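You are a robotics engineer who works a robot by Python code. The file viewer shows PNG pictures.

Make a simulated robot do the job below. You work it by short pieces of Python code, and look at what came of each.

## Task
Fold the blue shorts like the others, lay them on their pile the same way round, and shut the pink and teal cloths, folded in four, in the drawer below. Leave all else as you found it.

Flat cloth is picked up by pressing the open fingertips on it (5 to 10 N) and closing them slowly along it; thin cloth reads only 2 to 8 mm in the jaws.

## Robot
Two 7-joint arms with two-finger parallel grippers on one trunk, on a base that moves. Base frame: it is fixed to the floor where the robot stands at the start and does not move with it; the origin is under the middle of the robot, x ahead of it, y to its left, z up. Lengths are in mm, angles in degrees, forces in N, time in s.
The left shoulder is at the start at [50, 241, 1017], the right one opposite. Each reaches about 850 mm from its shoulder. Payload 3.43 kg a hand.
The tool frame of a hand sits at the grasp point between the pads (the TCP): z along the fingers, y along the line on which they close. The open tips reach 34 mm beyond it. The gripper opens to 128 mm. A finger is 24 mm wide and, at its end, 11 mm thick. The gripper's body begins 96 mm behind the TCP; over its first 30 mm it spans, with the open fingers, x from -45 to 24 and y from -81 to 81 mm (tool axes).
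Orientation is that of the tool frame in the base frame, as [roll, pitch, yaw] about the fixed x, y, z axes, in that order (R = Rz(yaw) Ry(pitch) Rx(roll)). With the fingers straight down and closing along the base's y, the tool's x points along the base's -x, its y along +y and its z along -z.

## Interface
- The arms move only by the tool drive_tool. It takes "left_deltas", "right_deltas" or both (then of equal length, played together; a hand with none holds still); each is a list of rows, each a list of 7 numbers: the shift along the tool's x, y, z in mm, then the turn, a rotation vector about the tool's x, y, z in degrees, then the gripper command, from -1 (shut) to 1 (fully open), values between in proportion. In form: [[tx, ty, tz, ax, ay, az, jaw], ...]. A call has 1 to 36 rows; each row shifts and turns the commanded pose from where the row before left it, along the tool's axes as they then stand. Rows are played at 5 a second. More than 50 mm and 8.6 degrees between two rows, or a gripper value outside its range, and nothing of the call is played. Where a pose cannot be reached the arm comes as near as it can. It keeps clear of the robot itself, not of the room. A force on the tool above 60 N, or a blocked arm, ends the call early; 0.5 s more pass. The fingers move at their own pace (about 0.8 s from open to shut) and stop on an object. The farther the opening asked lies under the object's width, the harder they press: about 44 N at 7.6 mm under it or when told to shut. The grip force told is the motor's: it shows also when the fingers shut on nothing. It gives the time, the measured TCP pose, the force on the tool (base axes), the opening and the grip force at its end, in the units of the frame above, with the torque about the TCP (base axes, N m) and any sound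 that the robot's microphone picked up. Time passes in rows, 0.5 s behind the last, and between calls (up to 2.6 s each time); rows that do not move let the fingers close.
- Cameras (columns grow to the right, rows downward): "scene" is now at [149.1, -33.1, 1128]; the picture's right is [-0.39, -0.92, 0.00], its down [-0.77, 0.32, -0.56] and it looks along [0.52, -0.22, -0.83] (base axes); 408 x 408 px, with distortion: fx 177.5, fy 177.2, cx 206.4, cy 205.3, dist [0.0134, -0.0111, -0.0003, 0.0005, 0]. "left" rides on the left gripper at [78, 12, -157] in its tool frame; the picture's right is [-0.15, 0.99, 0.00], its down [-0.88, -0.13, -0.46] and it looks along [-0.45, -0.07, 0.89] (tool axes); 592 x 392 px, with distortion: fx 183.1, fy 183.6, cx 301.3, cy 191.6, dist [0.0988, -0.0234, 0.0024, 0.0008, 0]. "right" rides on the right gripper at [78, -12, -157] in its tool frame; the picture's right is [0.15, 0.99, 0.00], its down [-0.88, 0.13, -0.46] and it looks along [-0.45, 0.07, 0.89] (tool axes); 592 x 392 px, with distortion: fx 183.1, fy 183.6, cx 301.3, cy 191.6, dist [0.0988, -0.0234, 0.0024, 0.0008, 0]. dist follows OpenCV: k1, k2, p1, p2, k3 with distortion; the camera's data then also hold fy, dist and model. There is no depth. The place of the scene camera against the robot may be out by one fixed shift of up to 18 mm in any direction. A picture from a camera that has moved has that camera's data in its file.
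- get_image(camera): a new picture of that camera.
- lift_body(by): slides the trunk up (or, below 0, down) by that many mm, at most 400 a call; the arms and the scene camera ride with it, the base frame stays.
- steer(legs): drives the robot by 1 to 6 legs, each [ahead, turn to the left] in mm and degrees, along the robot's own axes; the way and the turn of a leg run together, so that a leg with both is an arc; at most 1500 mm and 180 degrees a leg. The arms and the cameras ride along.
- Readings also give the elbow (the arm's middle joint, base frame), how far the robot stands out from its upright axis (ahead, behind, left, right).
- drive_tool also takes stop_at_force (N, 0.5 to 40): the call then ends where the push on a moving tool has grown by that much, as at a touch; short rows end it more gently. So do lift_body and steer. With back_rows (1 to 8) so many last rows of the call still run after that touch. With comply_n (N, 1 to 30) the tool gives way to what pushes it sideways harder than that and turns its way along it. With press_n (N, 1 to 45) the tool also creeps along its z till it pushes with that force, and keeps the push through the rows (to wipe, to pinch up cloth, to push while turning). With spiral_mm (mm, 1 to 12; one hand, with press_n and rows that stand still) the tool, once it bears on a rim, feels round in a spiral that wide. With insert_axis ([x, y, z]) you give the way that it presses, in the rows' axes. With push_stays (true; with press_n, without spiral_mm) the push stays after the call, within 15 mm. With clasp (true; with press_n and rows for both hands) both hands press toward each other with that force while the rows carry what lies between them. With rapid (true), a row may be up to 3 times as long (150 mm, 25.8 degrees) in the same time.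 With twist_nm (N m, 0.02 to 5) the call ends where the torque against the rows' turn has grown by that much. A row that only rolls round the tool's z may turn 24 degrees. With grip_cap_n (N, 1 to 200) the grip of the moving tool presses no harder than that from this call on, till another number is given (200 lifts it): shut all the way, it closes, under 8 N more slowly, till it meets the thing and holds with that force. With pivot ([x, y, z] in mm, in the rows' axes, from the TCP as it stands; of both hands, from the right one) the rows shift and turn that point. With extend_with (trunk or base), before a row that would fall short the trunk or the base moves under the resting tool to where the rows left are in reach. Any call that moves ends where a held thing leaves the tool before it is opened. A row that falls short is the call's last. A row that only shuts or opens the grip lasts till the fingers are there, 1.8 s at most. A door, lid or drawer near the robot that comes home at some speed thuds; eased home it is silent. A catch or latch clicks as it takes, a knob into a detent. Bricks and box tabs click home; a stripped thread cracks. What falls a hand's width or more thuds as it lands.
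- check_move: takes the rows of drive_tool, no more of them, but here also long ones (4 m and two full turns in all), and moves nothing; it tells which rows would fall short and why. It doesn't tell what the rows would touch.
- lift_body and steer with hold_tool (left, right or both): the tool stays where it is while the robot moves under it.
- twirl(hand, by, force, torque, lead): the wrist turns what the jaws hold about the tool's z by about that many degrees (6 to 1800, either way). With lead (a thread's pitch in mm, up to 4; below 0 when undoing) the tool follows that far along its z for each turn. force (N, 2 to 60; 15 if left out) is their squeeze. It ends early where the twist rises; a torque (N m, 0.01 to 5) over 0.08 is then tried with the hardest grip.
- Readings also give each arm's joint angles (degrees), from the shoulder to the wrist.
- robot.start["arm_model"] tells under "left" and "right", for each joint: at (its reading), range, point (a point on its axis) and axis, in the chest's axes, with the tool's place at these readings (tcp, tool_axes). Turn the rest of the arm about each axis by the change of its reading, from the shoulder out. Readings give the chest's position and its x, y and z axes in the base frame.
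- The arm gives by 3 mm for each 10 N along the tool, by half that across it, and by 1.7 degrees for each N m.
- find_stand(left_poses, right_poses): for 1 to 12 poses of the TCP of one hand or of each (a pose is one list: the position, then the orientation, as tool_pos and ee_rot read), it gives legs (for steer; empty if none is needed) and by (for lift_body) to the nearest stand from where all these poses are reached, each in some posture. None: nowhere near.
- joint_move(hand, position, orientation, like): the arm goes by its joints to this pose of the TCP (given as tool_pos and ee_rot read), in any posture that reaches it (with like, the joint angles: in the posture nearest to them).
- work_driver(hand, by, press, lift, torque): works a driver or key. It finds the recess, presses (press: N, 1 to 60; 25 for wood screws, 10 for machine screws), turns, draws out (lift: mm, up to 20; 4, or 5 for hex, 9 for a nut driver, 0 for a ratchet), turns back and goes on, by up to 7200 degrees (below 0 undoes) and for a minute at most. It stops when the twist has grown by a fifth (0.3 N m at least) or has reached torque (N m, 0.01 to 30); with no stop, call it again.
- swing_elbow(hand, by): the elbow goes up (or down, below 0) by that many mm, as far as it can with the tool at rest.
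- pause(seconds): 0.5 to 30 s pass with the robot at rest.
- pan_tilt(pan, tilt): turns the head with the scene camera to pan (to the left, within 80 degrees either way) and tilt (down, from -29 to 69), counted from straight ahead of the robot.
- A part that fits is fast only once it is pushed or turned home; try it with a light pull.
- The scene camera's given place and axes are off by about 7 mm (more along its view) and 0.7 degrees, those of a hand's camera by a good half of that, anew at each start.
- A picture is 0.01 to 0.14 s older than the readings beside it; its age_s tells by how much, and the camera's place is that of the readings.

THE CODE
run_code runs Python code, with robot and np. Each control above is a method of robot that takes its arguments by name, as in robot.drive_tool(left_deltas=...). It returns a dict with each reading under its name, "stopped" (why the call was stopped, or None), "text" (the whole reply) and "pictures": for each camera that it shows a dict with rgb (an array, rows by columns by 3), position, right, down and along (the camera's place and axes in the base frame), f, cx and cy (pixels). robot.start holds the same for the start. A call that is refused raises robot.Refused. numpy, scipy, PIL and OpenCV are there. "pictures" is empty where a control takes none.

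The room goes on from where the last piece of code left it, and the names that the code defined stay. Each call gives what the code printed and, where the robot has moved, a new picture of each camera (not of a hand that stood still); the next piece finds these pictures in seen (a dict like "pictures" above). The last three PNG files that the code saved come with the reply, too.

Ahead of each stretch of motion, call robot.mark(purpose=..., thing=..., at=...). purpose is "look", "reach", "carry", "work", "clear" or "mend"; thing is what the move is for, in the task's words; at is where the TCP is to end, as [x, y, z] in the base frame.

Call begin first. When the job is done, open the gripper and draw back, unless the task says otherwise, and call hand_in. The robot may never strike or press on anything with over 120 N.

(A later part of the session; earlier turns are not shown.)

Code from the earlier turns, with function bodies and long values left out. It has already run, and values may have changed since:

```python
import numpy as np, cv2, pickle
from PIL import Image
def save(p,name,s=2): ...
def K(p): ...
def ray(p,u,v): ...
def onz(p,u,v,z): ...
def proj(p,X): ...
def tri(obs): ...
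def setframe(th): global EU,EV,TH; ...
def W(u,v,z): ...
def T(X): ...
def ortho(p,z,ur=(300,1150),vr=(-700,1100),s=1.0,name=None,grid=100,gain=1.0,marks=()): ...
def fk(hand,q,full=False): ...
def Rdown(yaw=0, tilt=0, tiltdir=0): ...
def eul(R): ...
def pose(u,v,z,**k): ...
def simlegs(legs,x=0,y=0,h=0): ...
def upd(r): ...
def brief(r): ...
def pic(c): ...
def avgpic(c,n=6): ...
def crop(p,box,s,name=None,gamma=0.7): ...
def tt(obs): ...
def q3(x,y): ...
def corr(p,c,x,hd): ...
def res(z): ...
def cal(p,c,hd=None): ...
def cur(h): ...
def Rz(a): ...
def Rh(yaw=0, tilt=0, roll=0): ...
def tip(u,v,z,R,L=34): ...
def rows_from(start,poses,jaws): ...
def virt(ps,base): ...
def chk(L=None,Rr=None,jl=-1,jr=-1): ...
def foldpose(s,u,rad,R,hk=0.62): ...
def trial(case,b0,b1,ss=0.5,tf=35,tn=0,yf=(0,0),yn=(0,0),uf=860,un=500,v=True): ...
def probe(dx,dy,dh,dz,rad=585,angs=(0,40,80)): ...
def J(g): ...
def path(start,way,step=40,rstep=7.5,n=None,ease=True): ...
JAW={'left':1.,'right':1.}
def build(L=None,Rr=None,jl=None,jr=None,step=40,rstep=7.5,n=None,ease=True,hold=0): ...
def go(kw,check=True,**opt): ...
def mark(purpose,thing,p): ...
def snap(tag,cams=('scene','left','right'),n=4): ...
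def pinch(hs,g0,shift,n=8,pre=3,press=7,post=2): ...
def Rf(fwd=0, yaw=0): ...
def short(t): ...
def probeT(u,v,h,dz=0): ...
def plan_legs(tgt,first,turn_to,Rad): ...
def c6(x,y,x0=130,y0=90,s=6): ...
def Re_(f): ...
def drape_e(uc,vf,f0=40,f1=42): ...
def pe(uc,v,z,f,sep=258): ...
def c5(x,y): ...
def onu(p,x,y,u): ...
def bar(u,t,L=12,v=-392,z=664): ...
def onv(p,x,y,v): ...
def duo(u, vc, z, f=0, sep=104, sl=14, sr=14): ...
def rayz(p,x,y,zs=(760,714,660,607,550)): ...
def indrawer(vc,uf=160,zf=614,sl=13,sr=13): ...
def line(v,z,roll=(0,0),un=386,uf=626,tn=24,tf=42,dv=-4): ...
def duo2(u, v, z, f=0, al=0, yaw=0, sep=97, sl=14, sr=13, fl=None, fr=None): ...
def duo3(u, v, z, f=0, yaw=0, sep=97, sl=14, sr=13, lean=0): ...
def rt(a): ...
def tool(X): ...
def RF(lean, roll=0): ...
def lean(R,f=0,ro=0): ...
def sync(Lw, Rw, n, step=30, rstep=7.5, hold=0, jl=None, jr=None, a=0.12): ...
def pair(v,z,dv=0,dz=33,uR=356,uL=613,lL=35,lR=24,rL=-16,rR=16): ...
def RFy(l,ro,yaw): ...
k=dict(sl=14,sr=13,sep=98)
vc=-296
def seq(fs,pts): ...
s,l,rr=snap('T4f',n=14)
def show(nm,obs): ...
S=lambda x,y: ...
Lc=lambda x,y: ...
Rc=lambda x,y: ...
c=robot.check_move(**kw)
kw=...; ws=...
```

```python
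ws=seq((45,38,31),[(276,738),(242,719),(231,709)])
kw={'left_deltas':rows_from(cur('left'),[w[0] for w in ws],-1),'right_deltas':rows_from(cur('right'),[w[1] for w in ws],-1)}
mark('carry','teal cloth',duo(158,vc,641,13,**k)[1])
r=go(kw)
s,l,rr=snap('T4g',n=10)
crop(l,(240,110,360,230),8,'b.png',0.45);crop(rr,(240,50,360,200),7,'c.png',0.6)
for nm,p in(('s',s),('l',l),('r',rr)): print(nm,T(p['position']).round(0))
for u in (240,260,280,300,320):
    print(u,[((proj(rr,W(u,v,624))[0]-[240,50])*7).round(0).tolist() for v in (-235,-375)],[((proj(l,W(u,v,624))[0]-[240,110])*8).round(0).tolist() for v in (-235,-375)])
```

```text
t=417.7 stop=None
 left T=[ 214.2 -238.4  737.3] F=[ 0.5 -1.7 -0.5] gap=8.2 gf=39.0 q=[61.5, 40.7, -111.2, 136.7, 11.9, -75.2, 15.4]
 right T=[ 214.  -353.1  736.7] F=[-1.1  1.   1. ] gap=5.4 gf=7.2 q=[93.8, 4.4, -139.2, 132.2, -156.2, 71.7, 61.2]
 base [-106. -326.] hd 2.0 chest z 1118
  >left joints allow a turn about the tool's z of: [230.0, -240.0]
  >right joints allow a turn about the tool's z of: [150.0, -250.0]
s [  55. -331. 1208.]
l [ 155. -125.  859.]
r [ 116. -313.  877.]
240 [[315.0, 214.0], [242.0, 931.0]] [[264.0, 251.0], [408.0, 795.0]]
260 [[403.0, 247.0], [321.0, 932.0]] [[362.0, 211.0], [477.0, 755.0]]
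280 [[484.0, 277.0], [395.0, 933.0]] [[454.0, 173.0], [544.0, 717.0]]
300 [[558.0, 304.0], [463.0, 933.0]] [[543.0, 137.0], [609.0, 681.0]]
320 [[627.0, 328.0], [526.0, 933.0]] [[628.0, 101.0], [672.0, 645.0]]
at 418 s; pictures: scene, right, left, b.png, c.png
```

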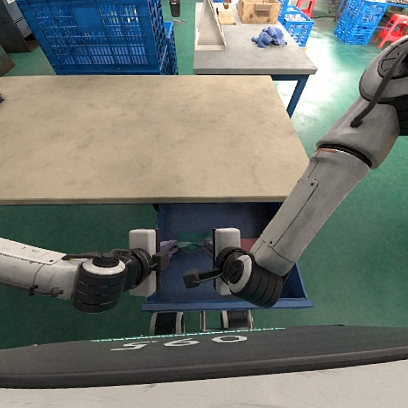

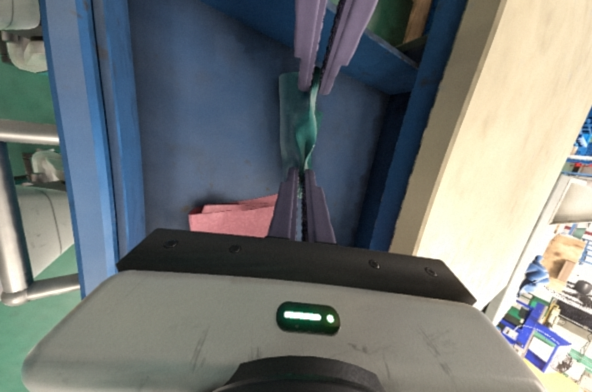

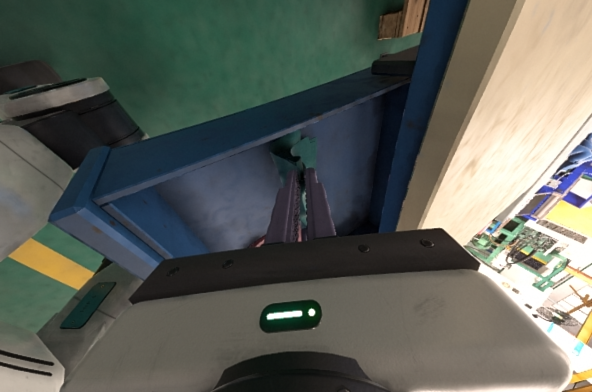

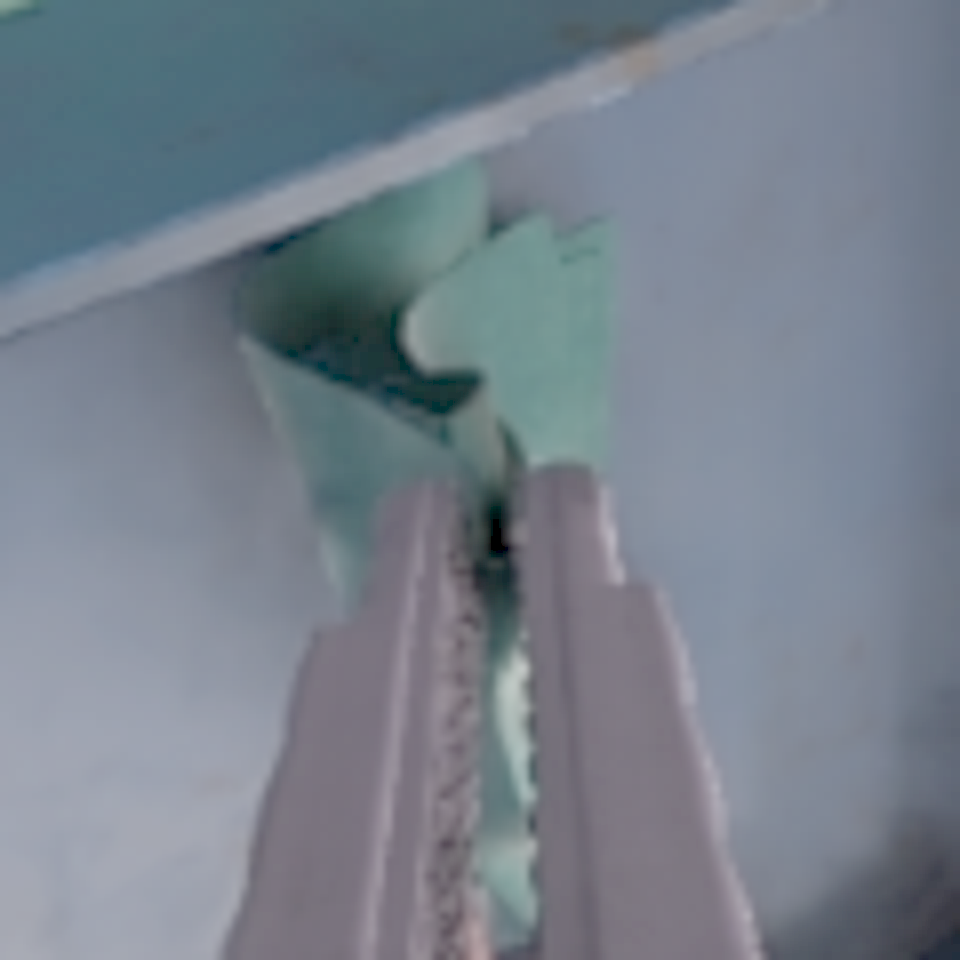

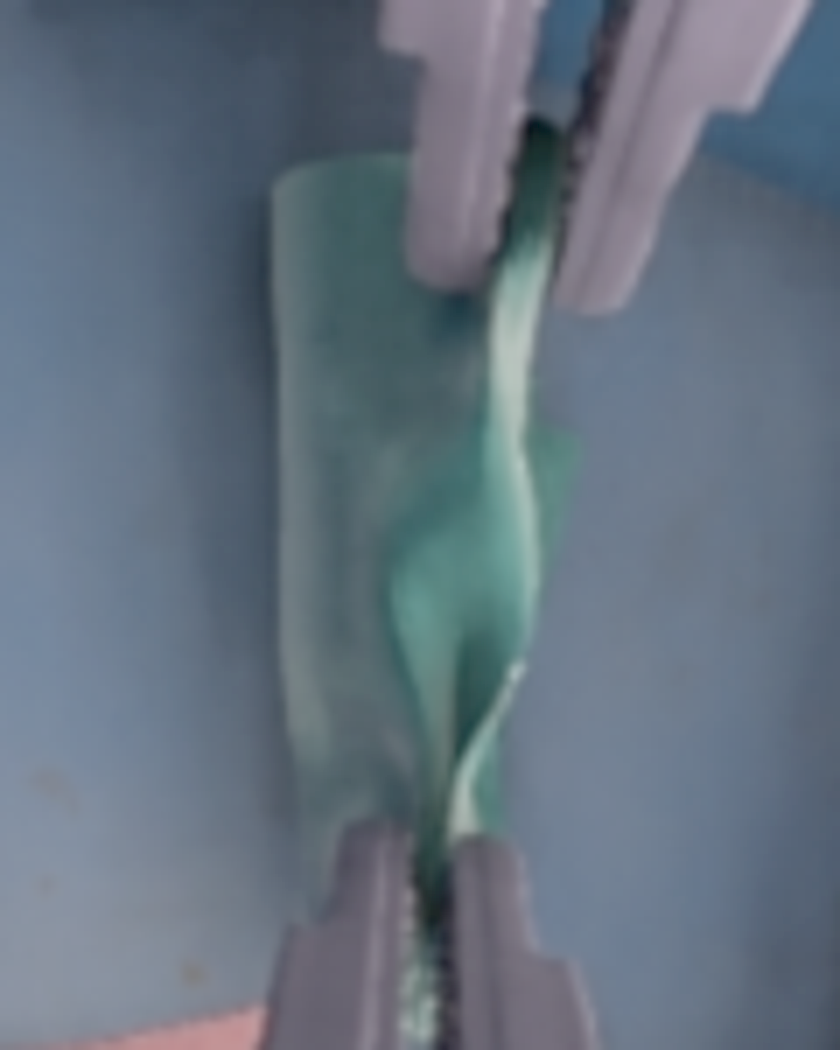

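```python
ws=seq((24,17,13),[(203,689),(175,663),(155,642)])
r=go(sync([w[0] for w in ws],[w[1] for w in ws],None,step=14,rstep=4))
if r is not None:
    s,l,rr=snap('T4h',n=10)
    crop(l,(250,90,430,240),6,'b.png',0.5);crop(rr,(270,30,430,220),6,'c.png',0.6)
    b=ortho(l,630,(100,330),(-420,-190),3,None,50,gain=1.6);c=ortho(rr,630,(100,330),(-420,-190),3,None,50,gain=1.4)
    Image.fromarray(np.hstack([b,c])).save('o9.png')
```

```text
rows 9 sep 98.0 99.0 max turn 2.6
t=420.1 stop=None
 left T=[ 147.5 -238.8  674.6] F=[-0.5 -1.3  0.1] gap=8.3 gf=39.9 q=[57.2, 39.8, -112.9, 131.3, 24.3, -67.0, 14.1]
 right T=[ 147.2 -352.6  674.3] F=[-1.5  0.7  0.5] gap=5.4 gf=6.8 q=[77.0, 15.1, -131.7, 127.0, -150.9, 64.1, 45.1]
 base [-106. -326.] hd 2.0 chest z 1118
  >left joints allow a turn about the tool's z of: [220.0, -230.0]
  >right joints allow a turn about the tool's z of: [180.0, -240.0]
at 420 s; pictures: scene, right, left, b.png, c.png, o9.png
```

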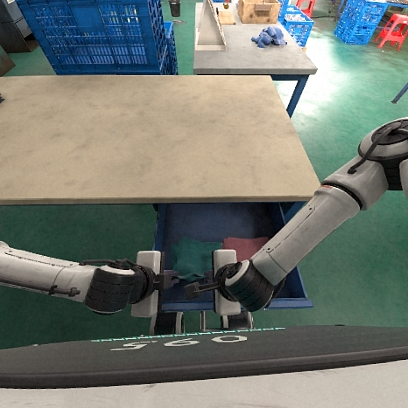

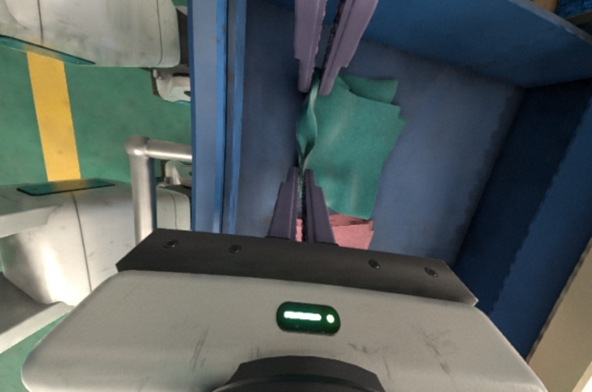

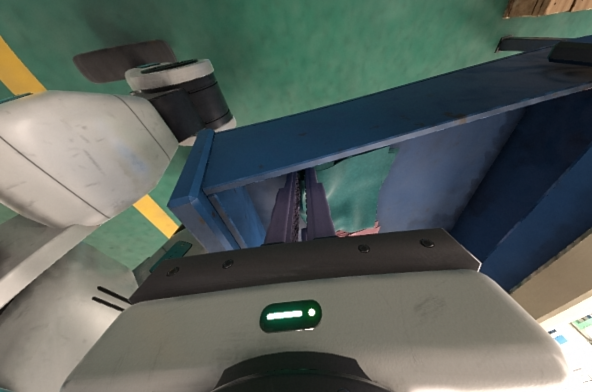

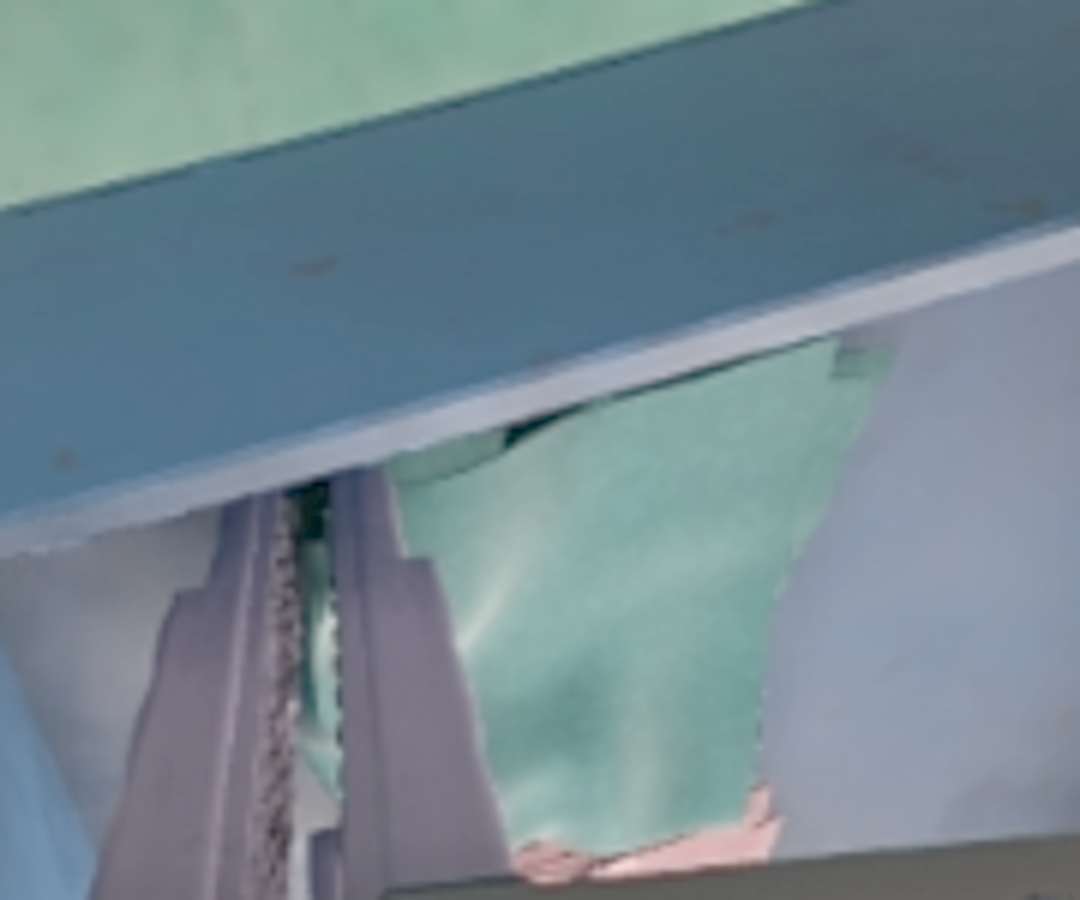

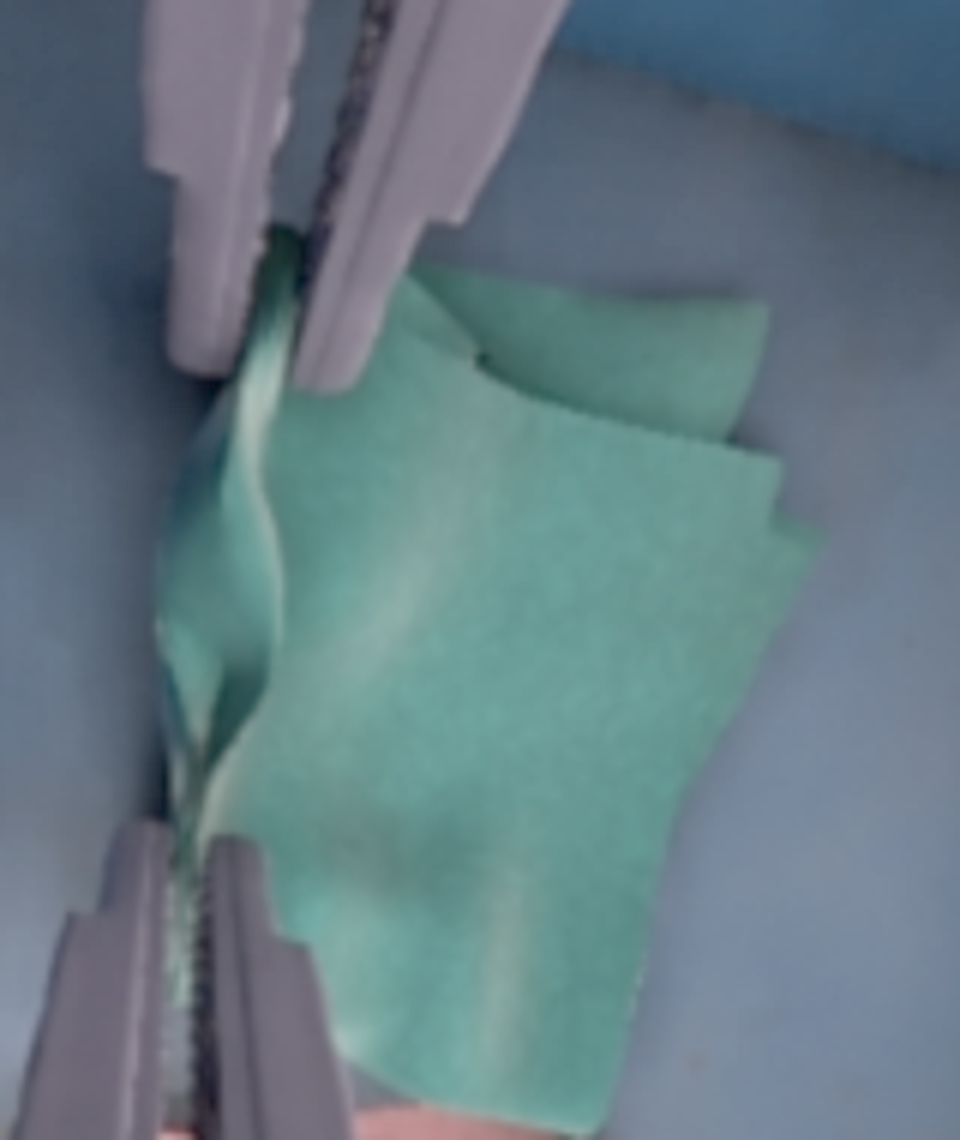

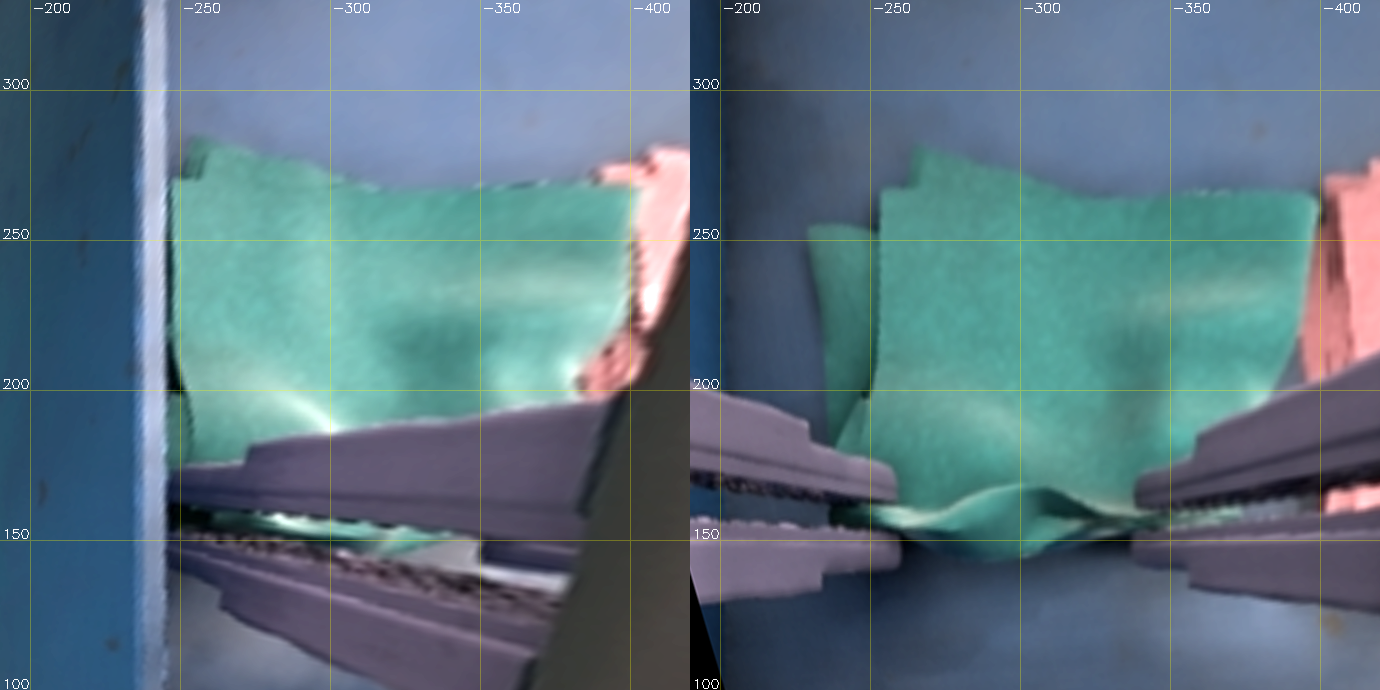

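```python
j=J(17)
D=[duo(134,vc,645,2,**k),duo(141,vc,690,-5,**k),duo(215,vc,790,-4,**k),duo(300,vc,870,0,sl=16,sr=15,sep=150)]
JAW['left']=JAW['right']=j
kw=sync([a[0] for a in D],[a[1] for a in D],None,step=22,rstep=3.5)
for h in kw: kw[h]=[[0]*6+[j]]*3+list(kw[h])
mark('clear','teal cloth',D[-1][1])
r=go(kw)
if r is not None:
    s,l,rr=snap('T4i',n=10)
    crop(s,(140,200,310,310),7,'a.png',0.5)
    b=ortho(l,628,(80,340),(-600,-180),2.2,None,50,gain=1.6);c=ortho(rr,628,(80,340),(-600,-180),2.2,None,50,gain=1.4)
    Image.fromarray(np.hstack([b,c])).save('o10.png')
```

```text
rows 20 sep 94.0 150.0 max turn 3.2
t=430.0 stop=None
 left T=[ 299.5 -210.7  903.2] F=[-0.8 -1.  -2. ] gap=17.3 gf=0.0 q=[90.0, 44.4, -87.9, 113.6, 97.3, -77.0, -23.5]
 right T=[ 300.8 -379.6  903. ] F=[-3.2  1.2  0.8] gap=17.3 gf=0.0 q=[107.1, 34.8, -107.6, 112.4, -75.4, 63.6, -15.4]
 base [-106. -326.] hd 2.0 chest z 1118
  >left joints allow a turn about the tool's z of: [150.0, -200.0]
  >right joints allow a turn about the tool's z of: [210.0, -160.0]
at 430 s; pictures: scene, right, left, a.png, o10.png
```

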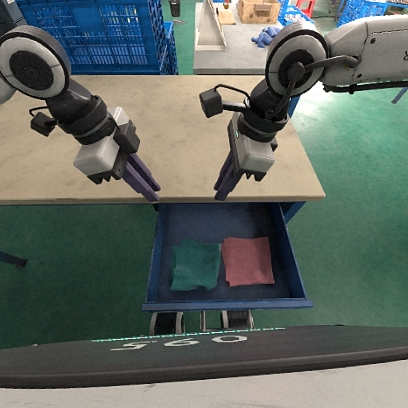

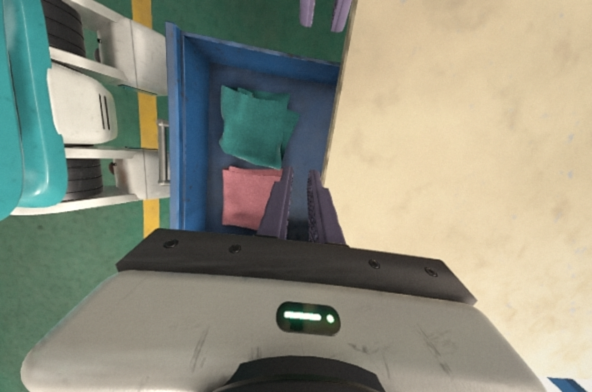

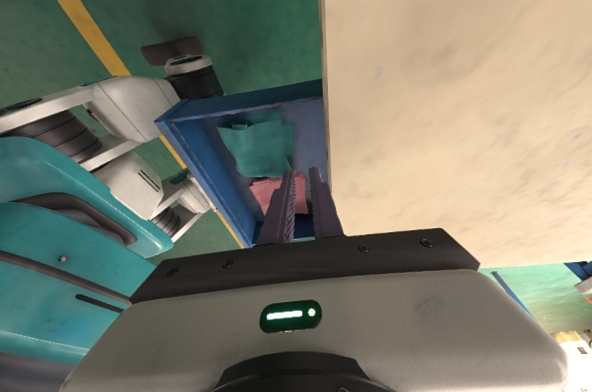

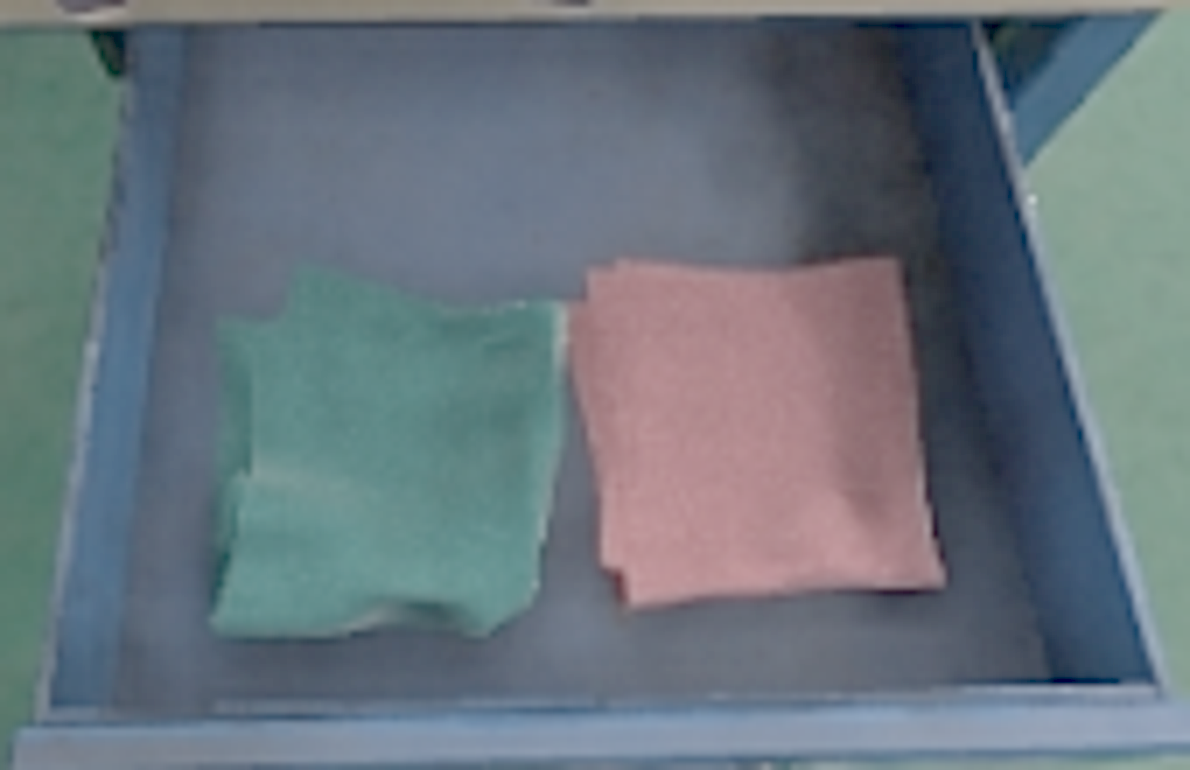

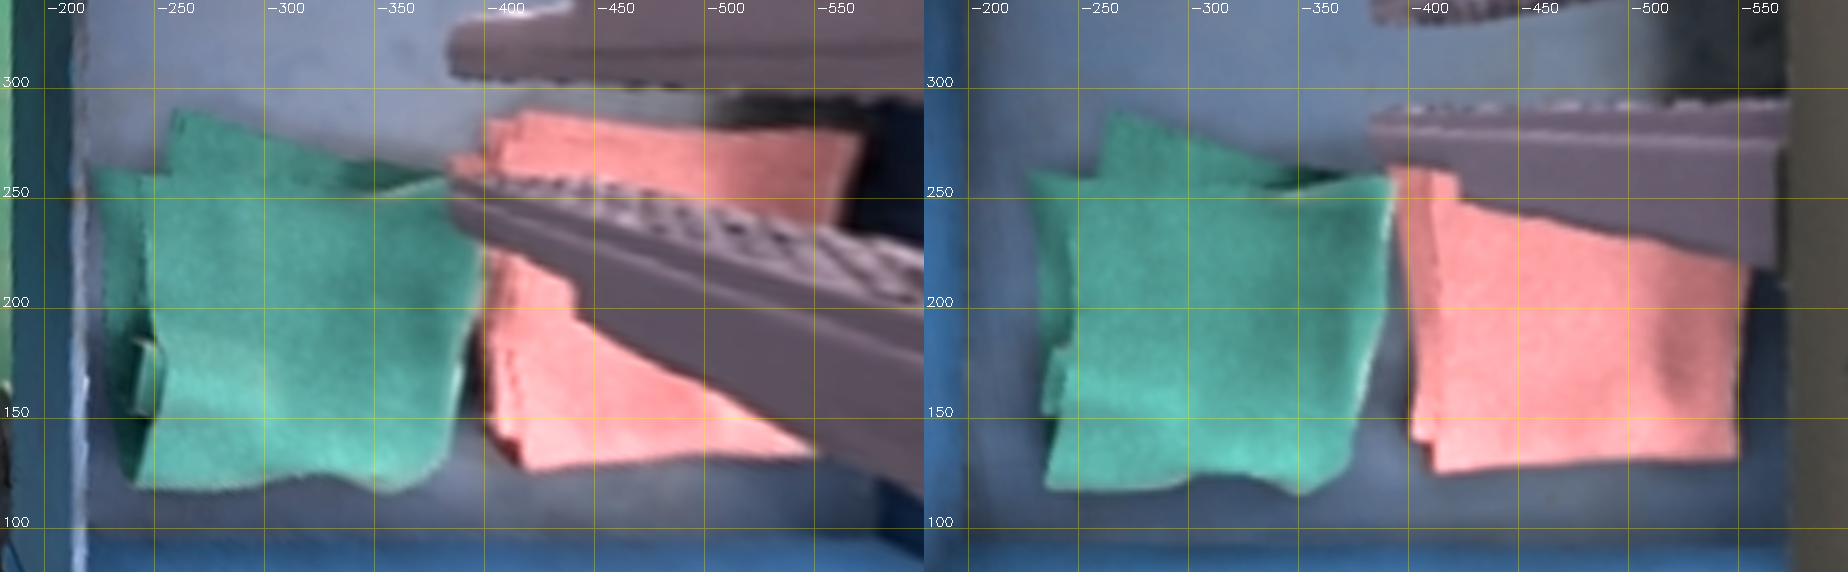

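```python
s,l,rr=snap('T4j',n=16)
crop(l,(205,95,315,195),10,'b.png',0.55);crop(rr,(205,70,315,180),10,'c.png',0.6)
for nm,p in(('s',s),('l',l),('r',rr)): print(nm,T(p['position']).round(0))
```

```text
s [  54. -331. 1209.]
l [ 312.  -91. 1032.]
r [ 290. -345. 1074.]
at 430 s; pictures: b.png, c.png
```

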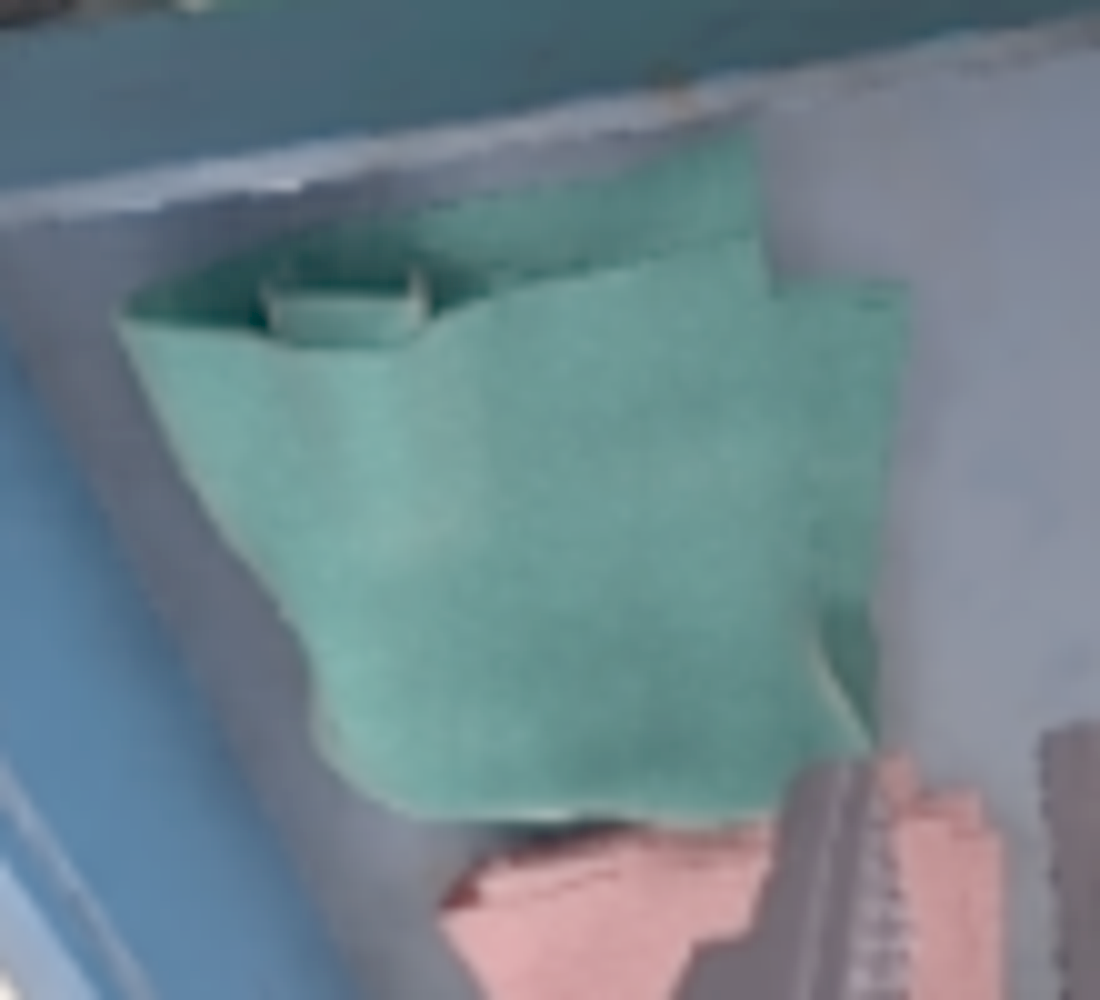

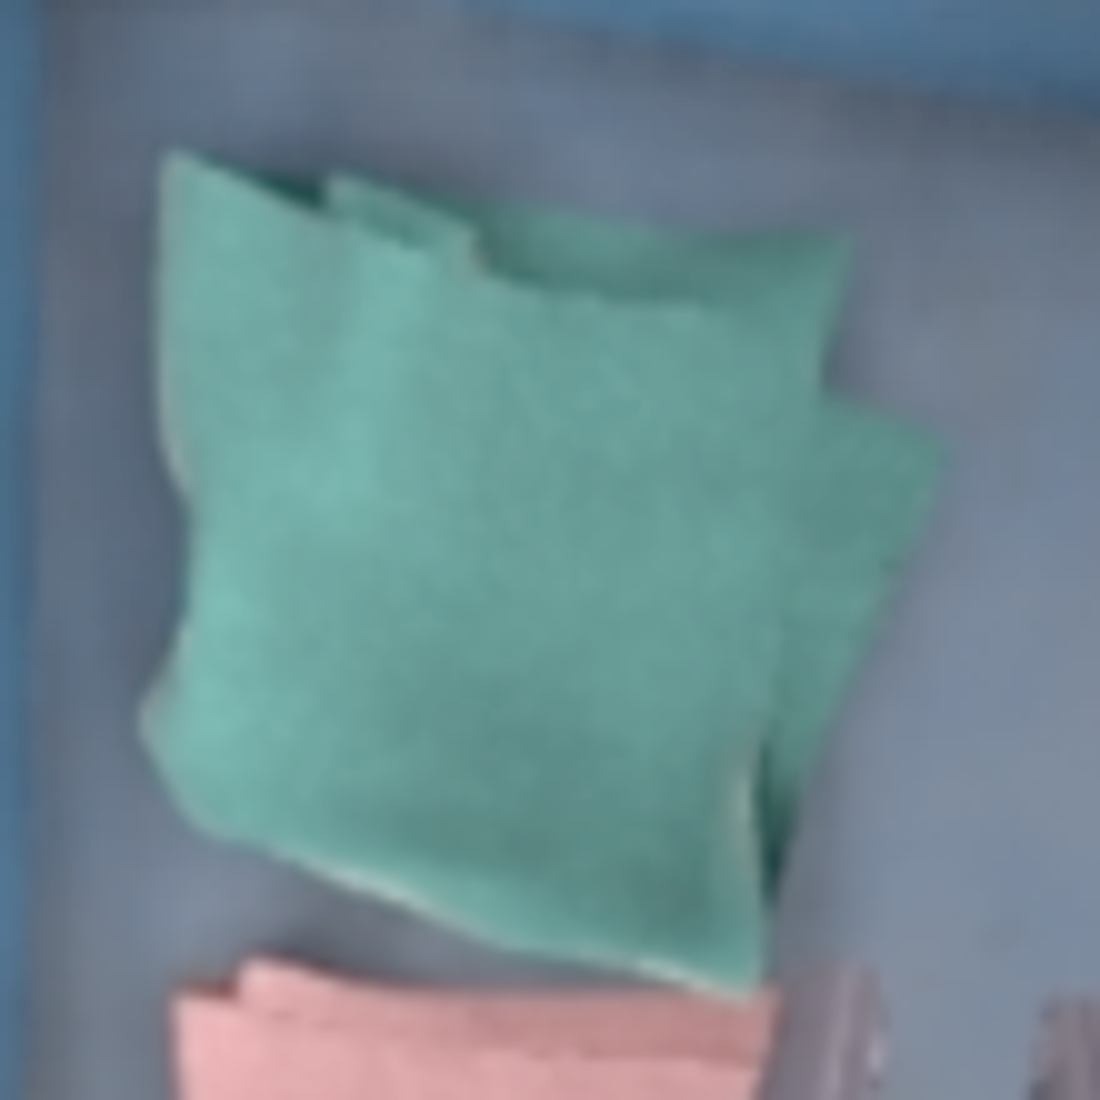

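```python
Lc=lambda x,y:(l,*c6(x,y,205,95,10));Rc=lambda x,y:(rr,*c6(x,y,205,70,10))
for nm,o in [('A bottom',[Lc(755,120),Rc(855,230)]),('inner',[Lc(912,283),Rc(955,450)]),('notch',[Lc(773,297),Rc(822,395)]),('outer fold',[Lc(115,318),Rc(170,148)]),('loop',[Lc(272,293),Rc(333,173)]),('loop2',[Lc(420,293),Rc(470,228)]),('fold far',[Lc(872,752),Rc(755,998)])]:
    print(nm,tt(o))
def touch(u,v,z,R):
    cs=[34*R[:,2]+10*a*R[:,0]+9*b*R[:,1] for a in(-1,1) for b in(-1,1)];c=min(cs,key=lambda c:c[2])
    return (W(u,v,z)-c,R)
Rt_=duo(0,0,0,22,sl=14,sr=13)[1][1]
hv=touch(277,-276,642,Rt_);print(T(hv[0]+34*Rt_[:,2]).round(0))
Lp=tip(360,-130,930,Rh(-90,16,8))
Rw=[tip(285,-335,780,duo(0,0,0,14,sr=14)[1][1]),hv]
Lw=[tip(335,-165,905,Rh(-90,16,4)),Lp]
kw=sync(Lw,Rw,None,step=26,jr=-1)
print(short(robot.check_move(**kw)['text']))
```

```text
A bottom (array([ 263.5, -223.6,  619.9]), [[-0.4, 0.0], [0.4, 0.1]])
inner (array([ 291.1, -263.8,  617.2]), [[-0.1, 0.0], [0.1, 0.0]])
notch (array([ 260.1, -258.5,  625.2]), [[-0.2, 0.0], [0.2, 0.1]])
outer fold (array([ 123.4, -236.7,  638.1]), [[-0.2, 0.0], [0.2, 0.1]])
loop (array([ 157.1, -235.9,  639. ]), [[-0.6, 0.1], [0.6, 0.2]])
loop2 (array([ 185.7, -241.1,  637.4]), [[-1.0, 0.1], [1.1, 0.4]])
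fold far (array([ 257.8, -395.4,  610.6]), [[0.2, -0.0], [-0.2, -0.0]])
[ 285. -266.  647.]
rows 13 sep 153.0 323.0 max turn 3.1
every row is in reach
at 430 s; pictures: scene
```

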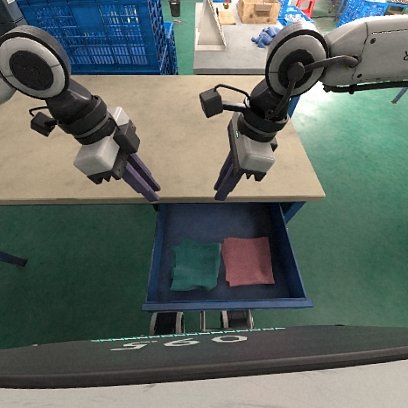

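```python
hv=touch(277,-277,640,Rt_);Rw[-1]=hv
mark('work','teal cloth',touch(266,-257,626,Rt_))
r=go(sync(Lw,Rw,None,step=26,jr=-1))
s,l,rr=snap('T4k',n=10)
crop(rr,(220,90,380,220),7,'c.png',0.55)
ortho(rr,622,(200,340),(-360,-200),6,'o11.png',20,gain=1.8);
print(T(cur('right')[0]+34*cur('right')[1][:,2]).round(1))
```

```text
rows 13 sep 153.0 325.0 max turn 3.2
t=433.0 stop=None
 left T=[ 354.9 -120.3  961.9] F=[-0.7  0.  -1.7] gap=17.3 gf=0.0 q=[95.4, 55.3, -84.2, 107.9, 99.6, -81.0, -37.0]
 right T=[ 273.6 -274.7  676. ] F=[-2.   0.   2.2] gap=0.0 gf=31.1 q=[79.1, 5.8, -124.7, 104.3, -142.3, 57.7, 33.3]
 base [-106. -326.] hd 2.0 chest z 1118
  >left joints allow a turn about the tool's z of: [130.0, -210.0]
  >right joints allow a turn about the tool's z of: [180.0, -230.0]
[ 286.2 -267.1  645.4]
at 433 s; pictures: scene, right, left, c.png, o11.png
```

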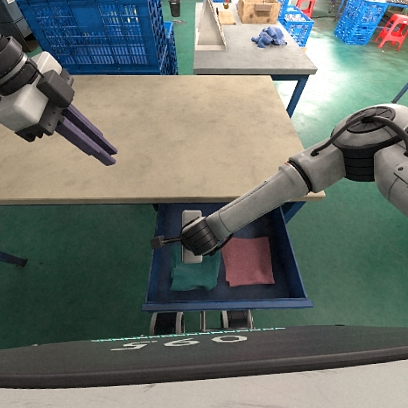

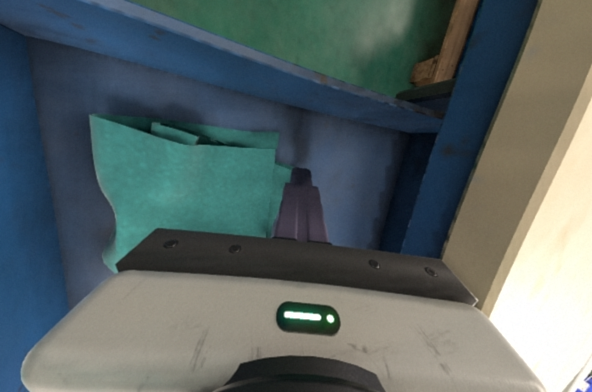

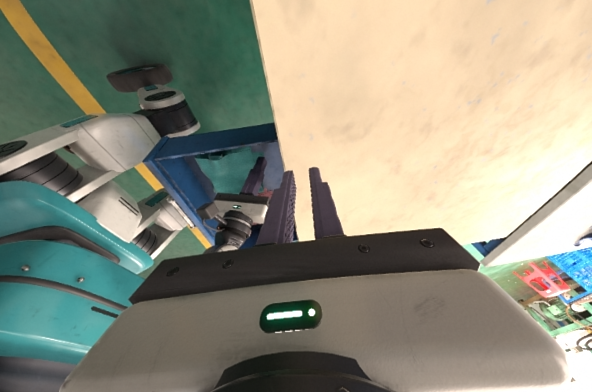

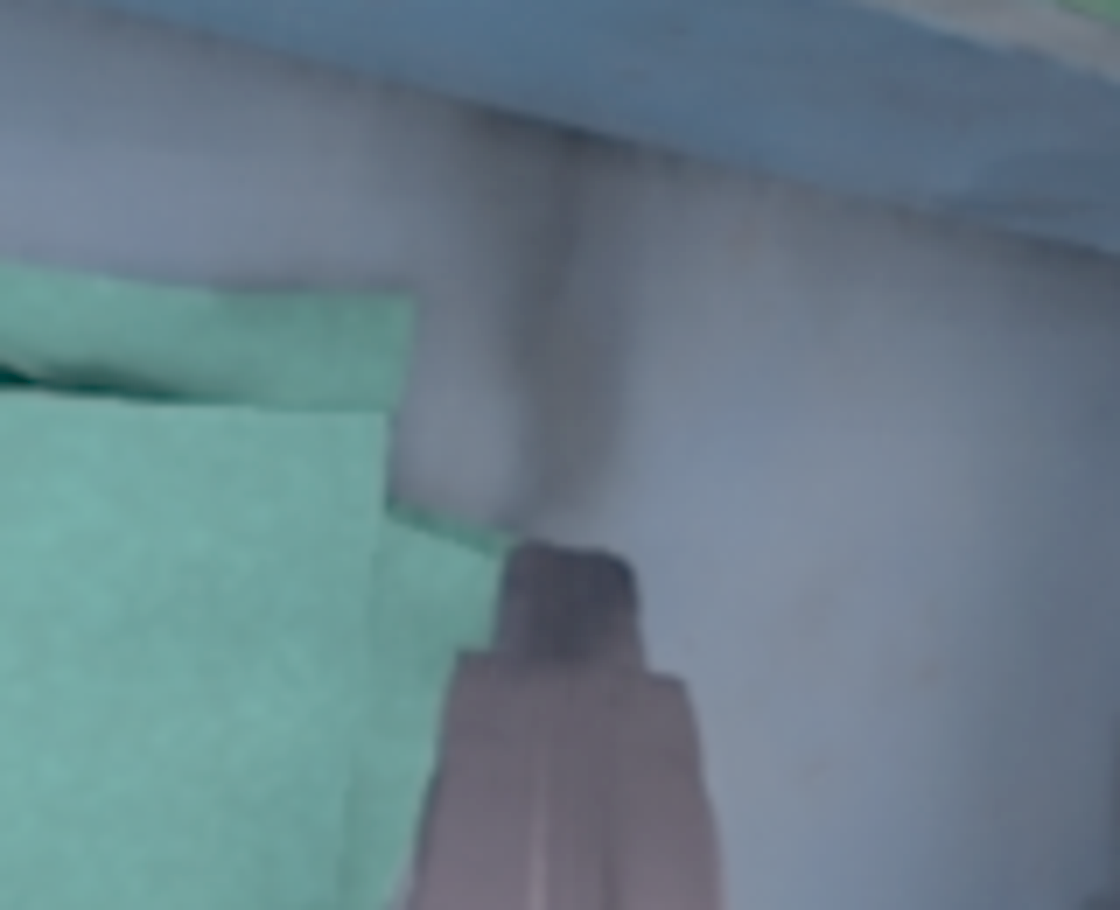

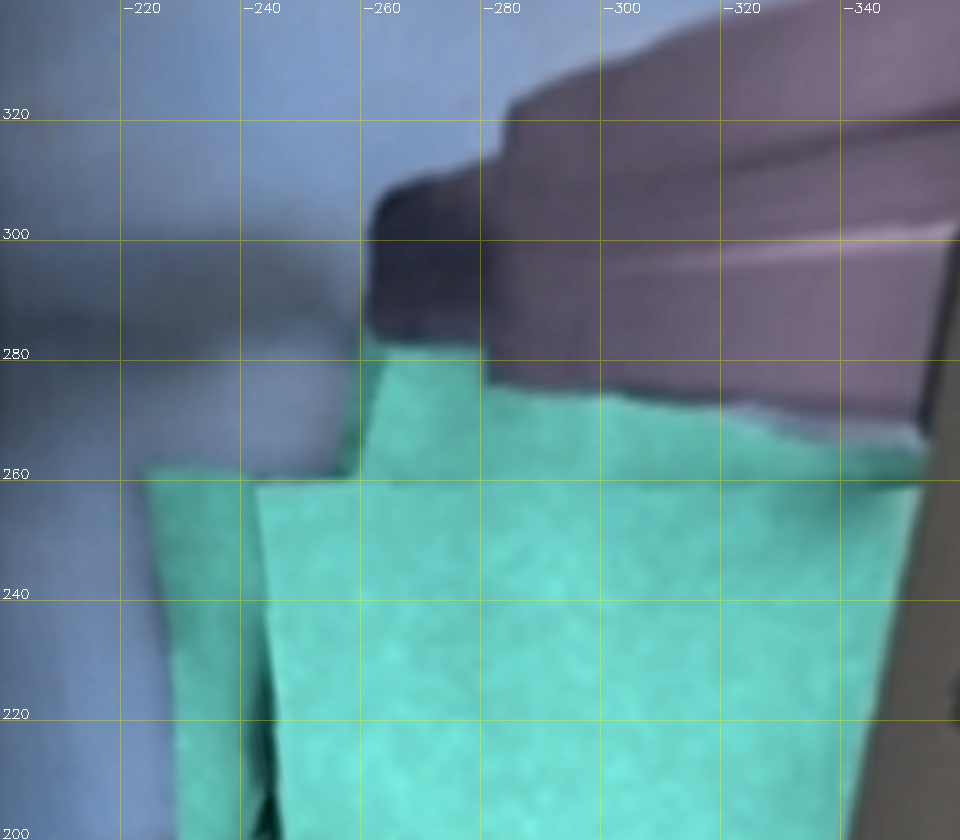

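```python
def trow(h,du,dv,dz,j=-1):
    d=cur(h)[1].T@(W(du,dv,dz)-W(0,0,0));return [float(x) for x in d]+[0,0,0,j]
bias=-float(np.dot(r['right_contact_force'],cur('right')[1][:,2]));print('bias',bias)
rows=[trow('right',-0.5,-1,-3)]+[[0]*6+[-1]]*3+[trow('right',-15/6,18/6,0)]*6+[[0]*6+[-1]]
r=go({'right_deltas':rows},check=False,press_n=float(np.clip(7.5+bias,7,11)))
s,l,rr=snap('T4l',n=8)
print(T(cur('right')[0]+34*cur('right')[1][:,2]).round(1))
ortho(rr,622,(100,340),(-400,-200),4,'o11.png',20,gain=1.8);
```

```text
bias 2.7221418823284993
t=435.5 stop=None
 left T=[ 354.6 -120.5  962. ] F=[-0.7  0.  -1.6] gap=17.3 gf=0.1 q=[95.4, 55.3, -84.2, 107.9, 99.7, -81.0, -37.0]
 right T=[ 263.8 -253.9  659.5] F=[-2.4 -0.3  2.7] gap=0.0 gf=31.2 q=[75.5, 1.9, -124.5, 100.0, -143.3, 58.5, 33.8]
 base [-106. -326.] hd 2.0 chest z 1118
  >right joints allow a turn about the tool's z of: [180.0, -230.0]
[ 276.4 -246.2  628.9]
at 436 s; pictures: scene, right, o11.png
```

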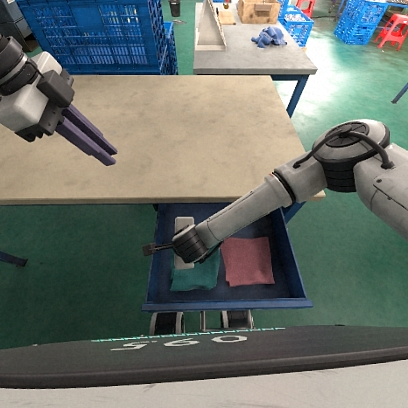

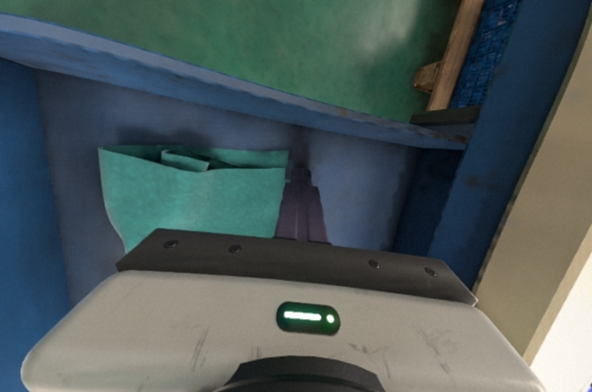

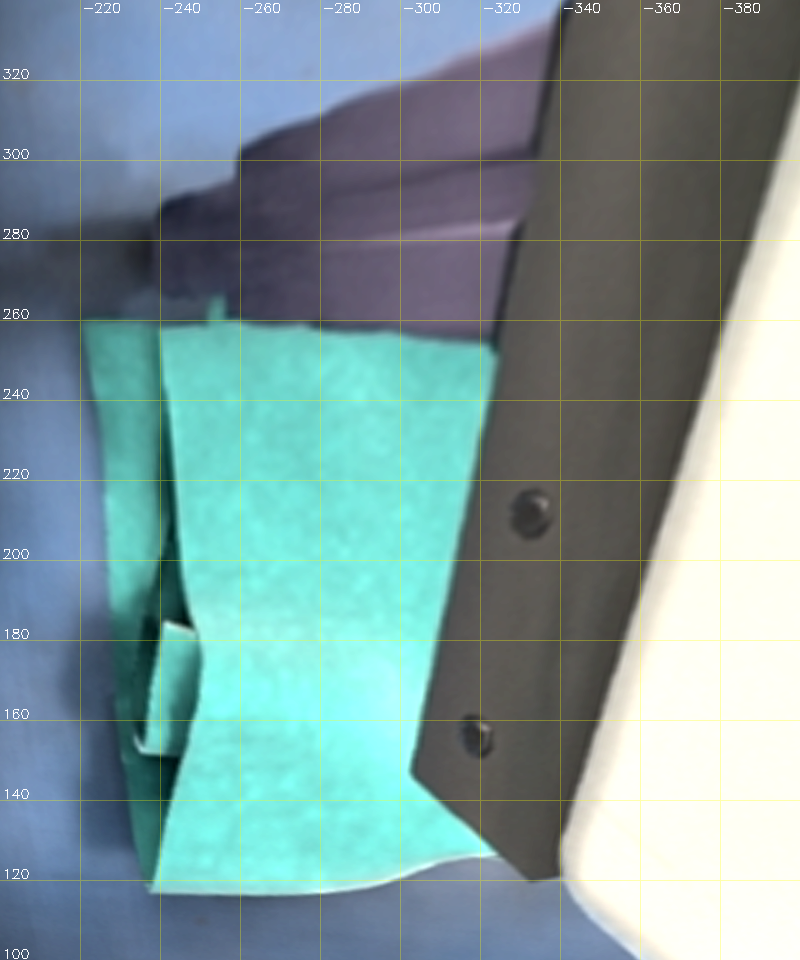

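```python
print(r['text'][:300])
rows=[trow('right',1,-1,6),trow('right',5,-8,2),trow('right',4,-8,-2),trow('right',0,0,-5),[0]*6+[-1]]
r=go({'right_deltas':rows},check=False)
bias=-float(np.dot(r['right_contact_force'],cur('right')[1][:,2]));print('bias',bias)
r=go({'right_deltas':[[0]*6+[-1]]*6},check=False,press_n=float(np.clip(7.5+bias,7,11)))
s,l,rr=snap('T4m',n=8)
print(T(cur('right')[0]+34*cur('right')[1][:,2]).round(1))
ortho(rr,620,(200,340),(-360,-200),6,'o11.png',20,gain=1.8);
```

```text
time_s: 435.5
left_tool_pos: [360.8, 100.3, 962.0]
left_ee_rot: [171.9, 16.3, 124.7]
left_contact_force: [-0.6, -0.4, -1.6]
left_ft_torque: [0.13, -0.08, -0.03]
left_finger_gap: 17.3
left_gripper_force: 0.1
left_joint angles: [95.4, 55.3, -84.2, 107.9, 99.7, -81.0, -37.0]
left_elbow: [8.0, 204.0, 11
t=436.6 stop=None
 left T=[ 354.7 -120.3  961.8] F=[-0.6  0.  -1.7] gap=17.3 gf=0.1 q=[95.4, 55.3, -84.2, 107.9, 99.7, -81.0, -37.0]
 right T=[ 273.6 -271.3  659.7] F=[-3.4  0.2  3.9] gap=0.0 gf=30.8 q=[76.4, 5.2, -124.9, 101.4, -144.0, 56.9, 32.8]
 base [-106. -326.] hd 2.0 chest z 1118
  >right joints allow a turn about the tool's z of: [180.0, -230.0]
bias 4.701554243035985
t=438.0 stop=None
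 left T=[ 354.4 -120.5  961.9] F=[-0.6 -0.  -1.7] gap=17.3 gf=0.1 q=[95.3, 55.3, -84.2, 107.9, 99.7, -81.0, -37.0]
 right T=[ 274.5 -270.3  659.1] F=[-4.  -1.8 10. ] gap=0.0 gf=30.6 q=[76.2, 4.9, -124.9, 101.0, -143.9, 56.9, 32.6]
 base [-106. -326.] hd 2.0 chest z 1118
  >right joints allow a turn about the tool's z of: [180.0, -230.0]
[ 287.2 -262.7  628.5]
at 438 s; pictures: scene, right, o11.png
```

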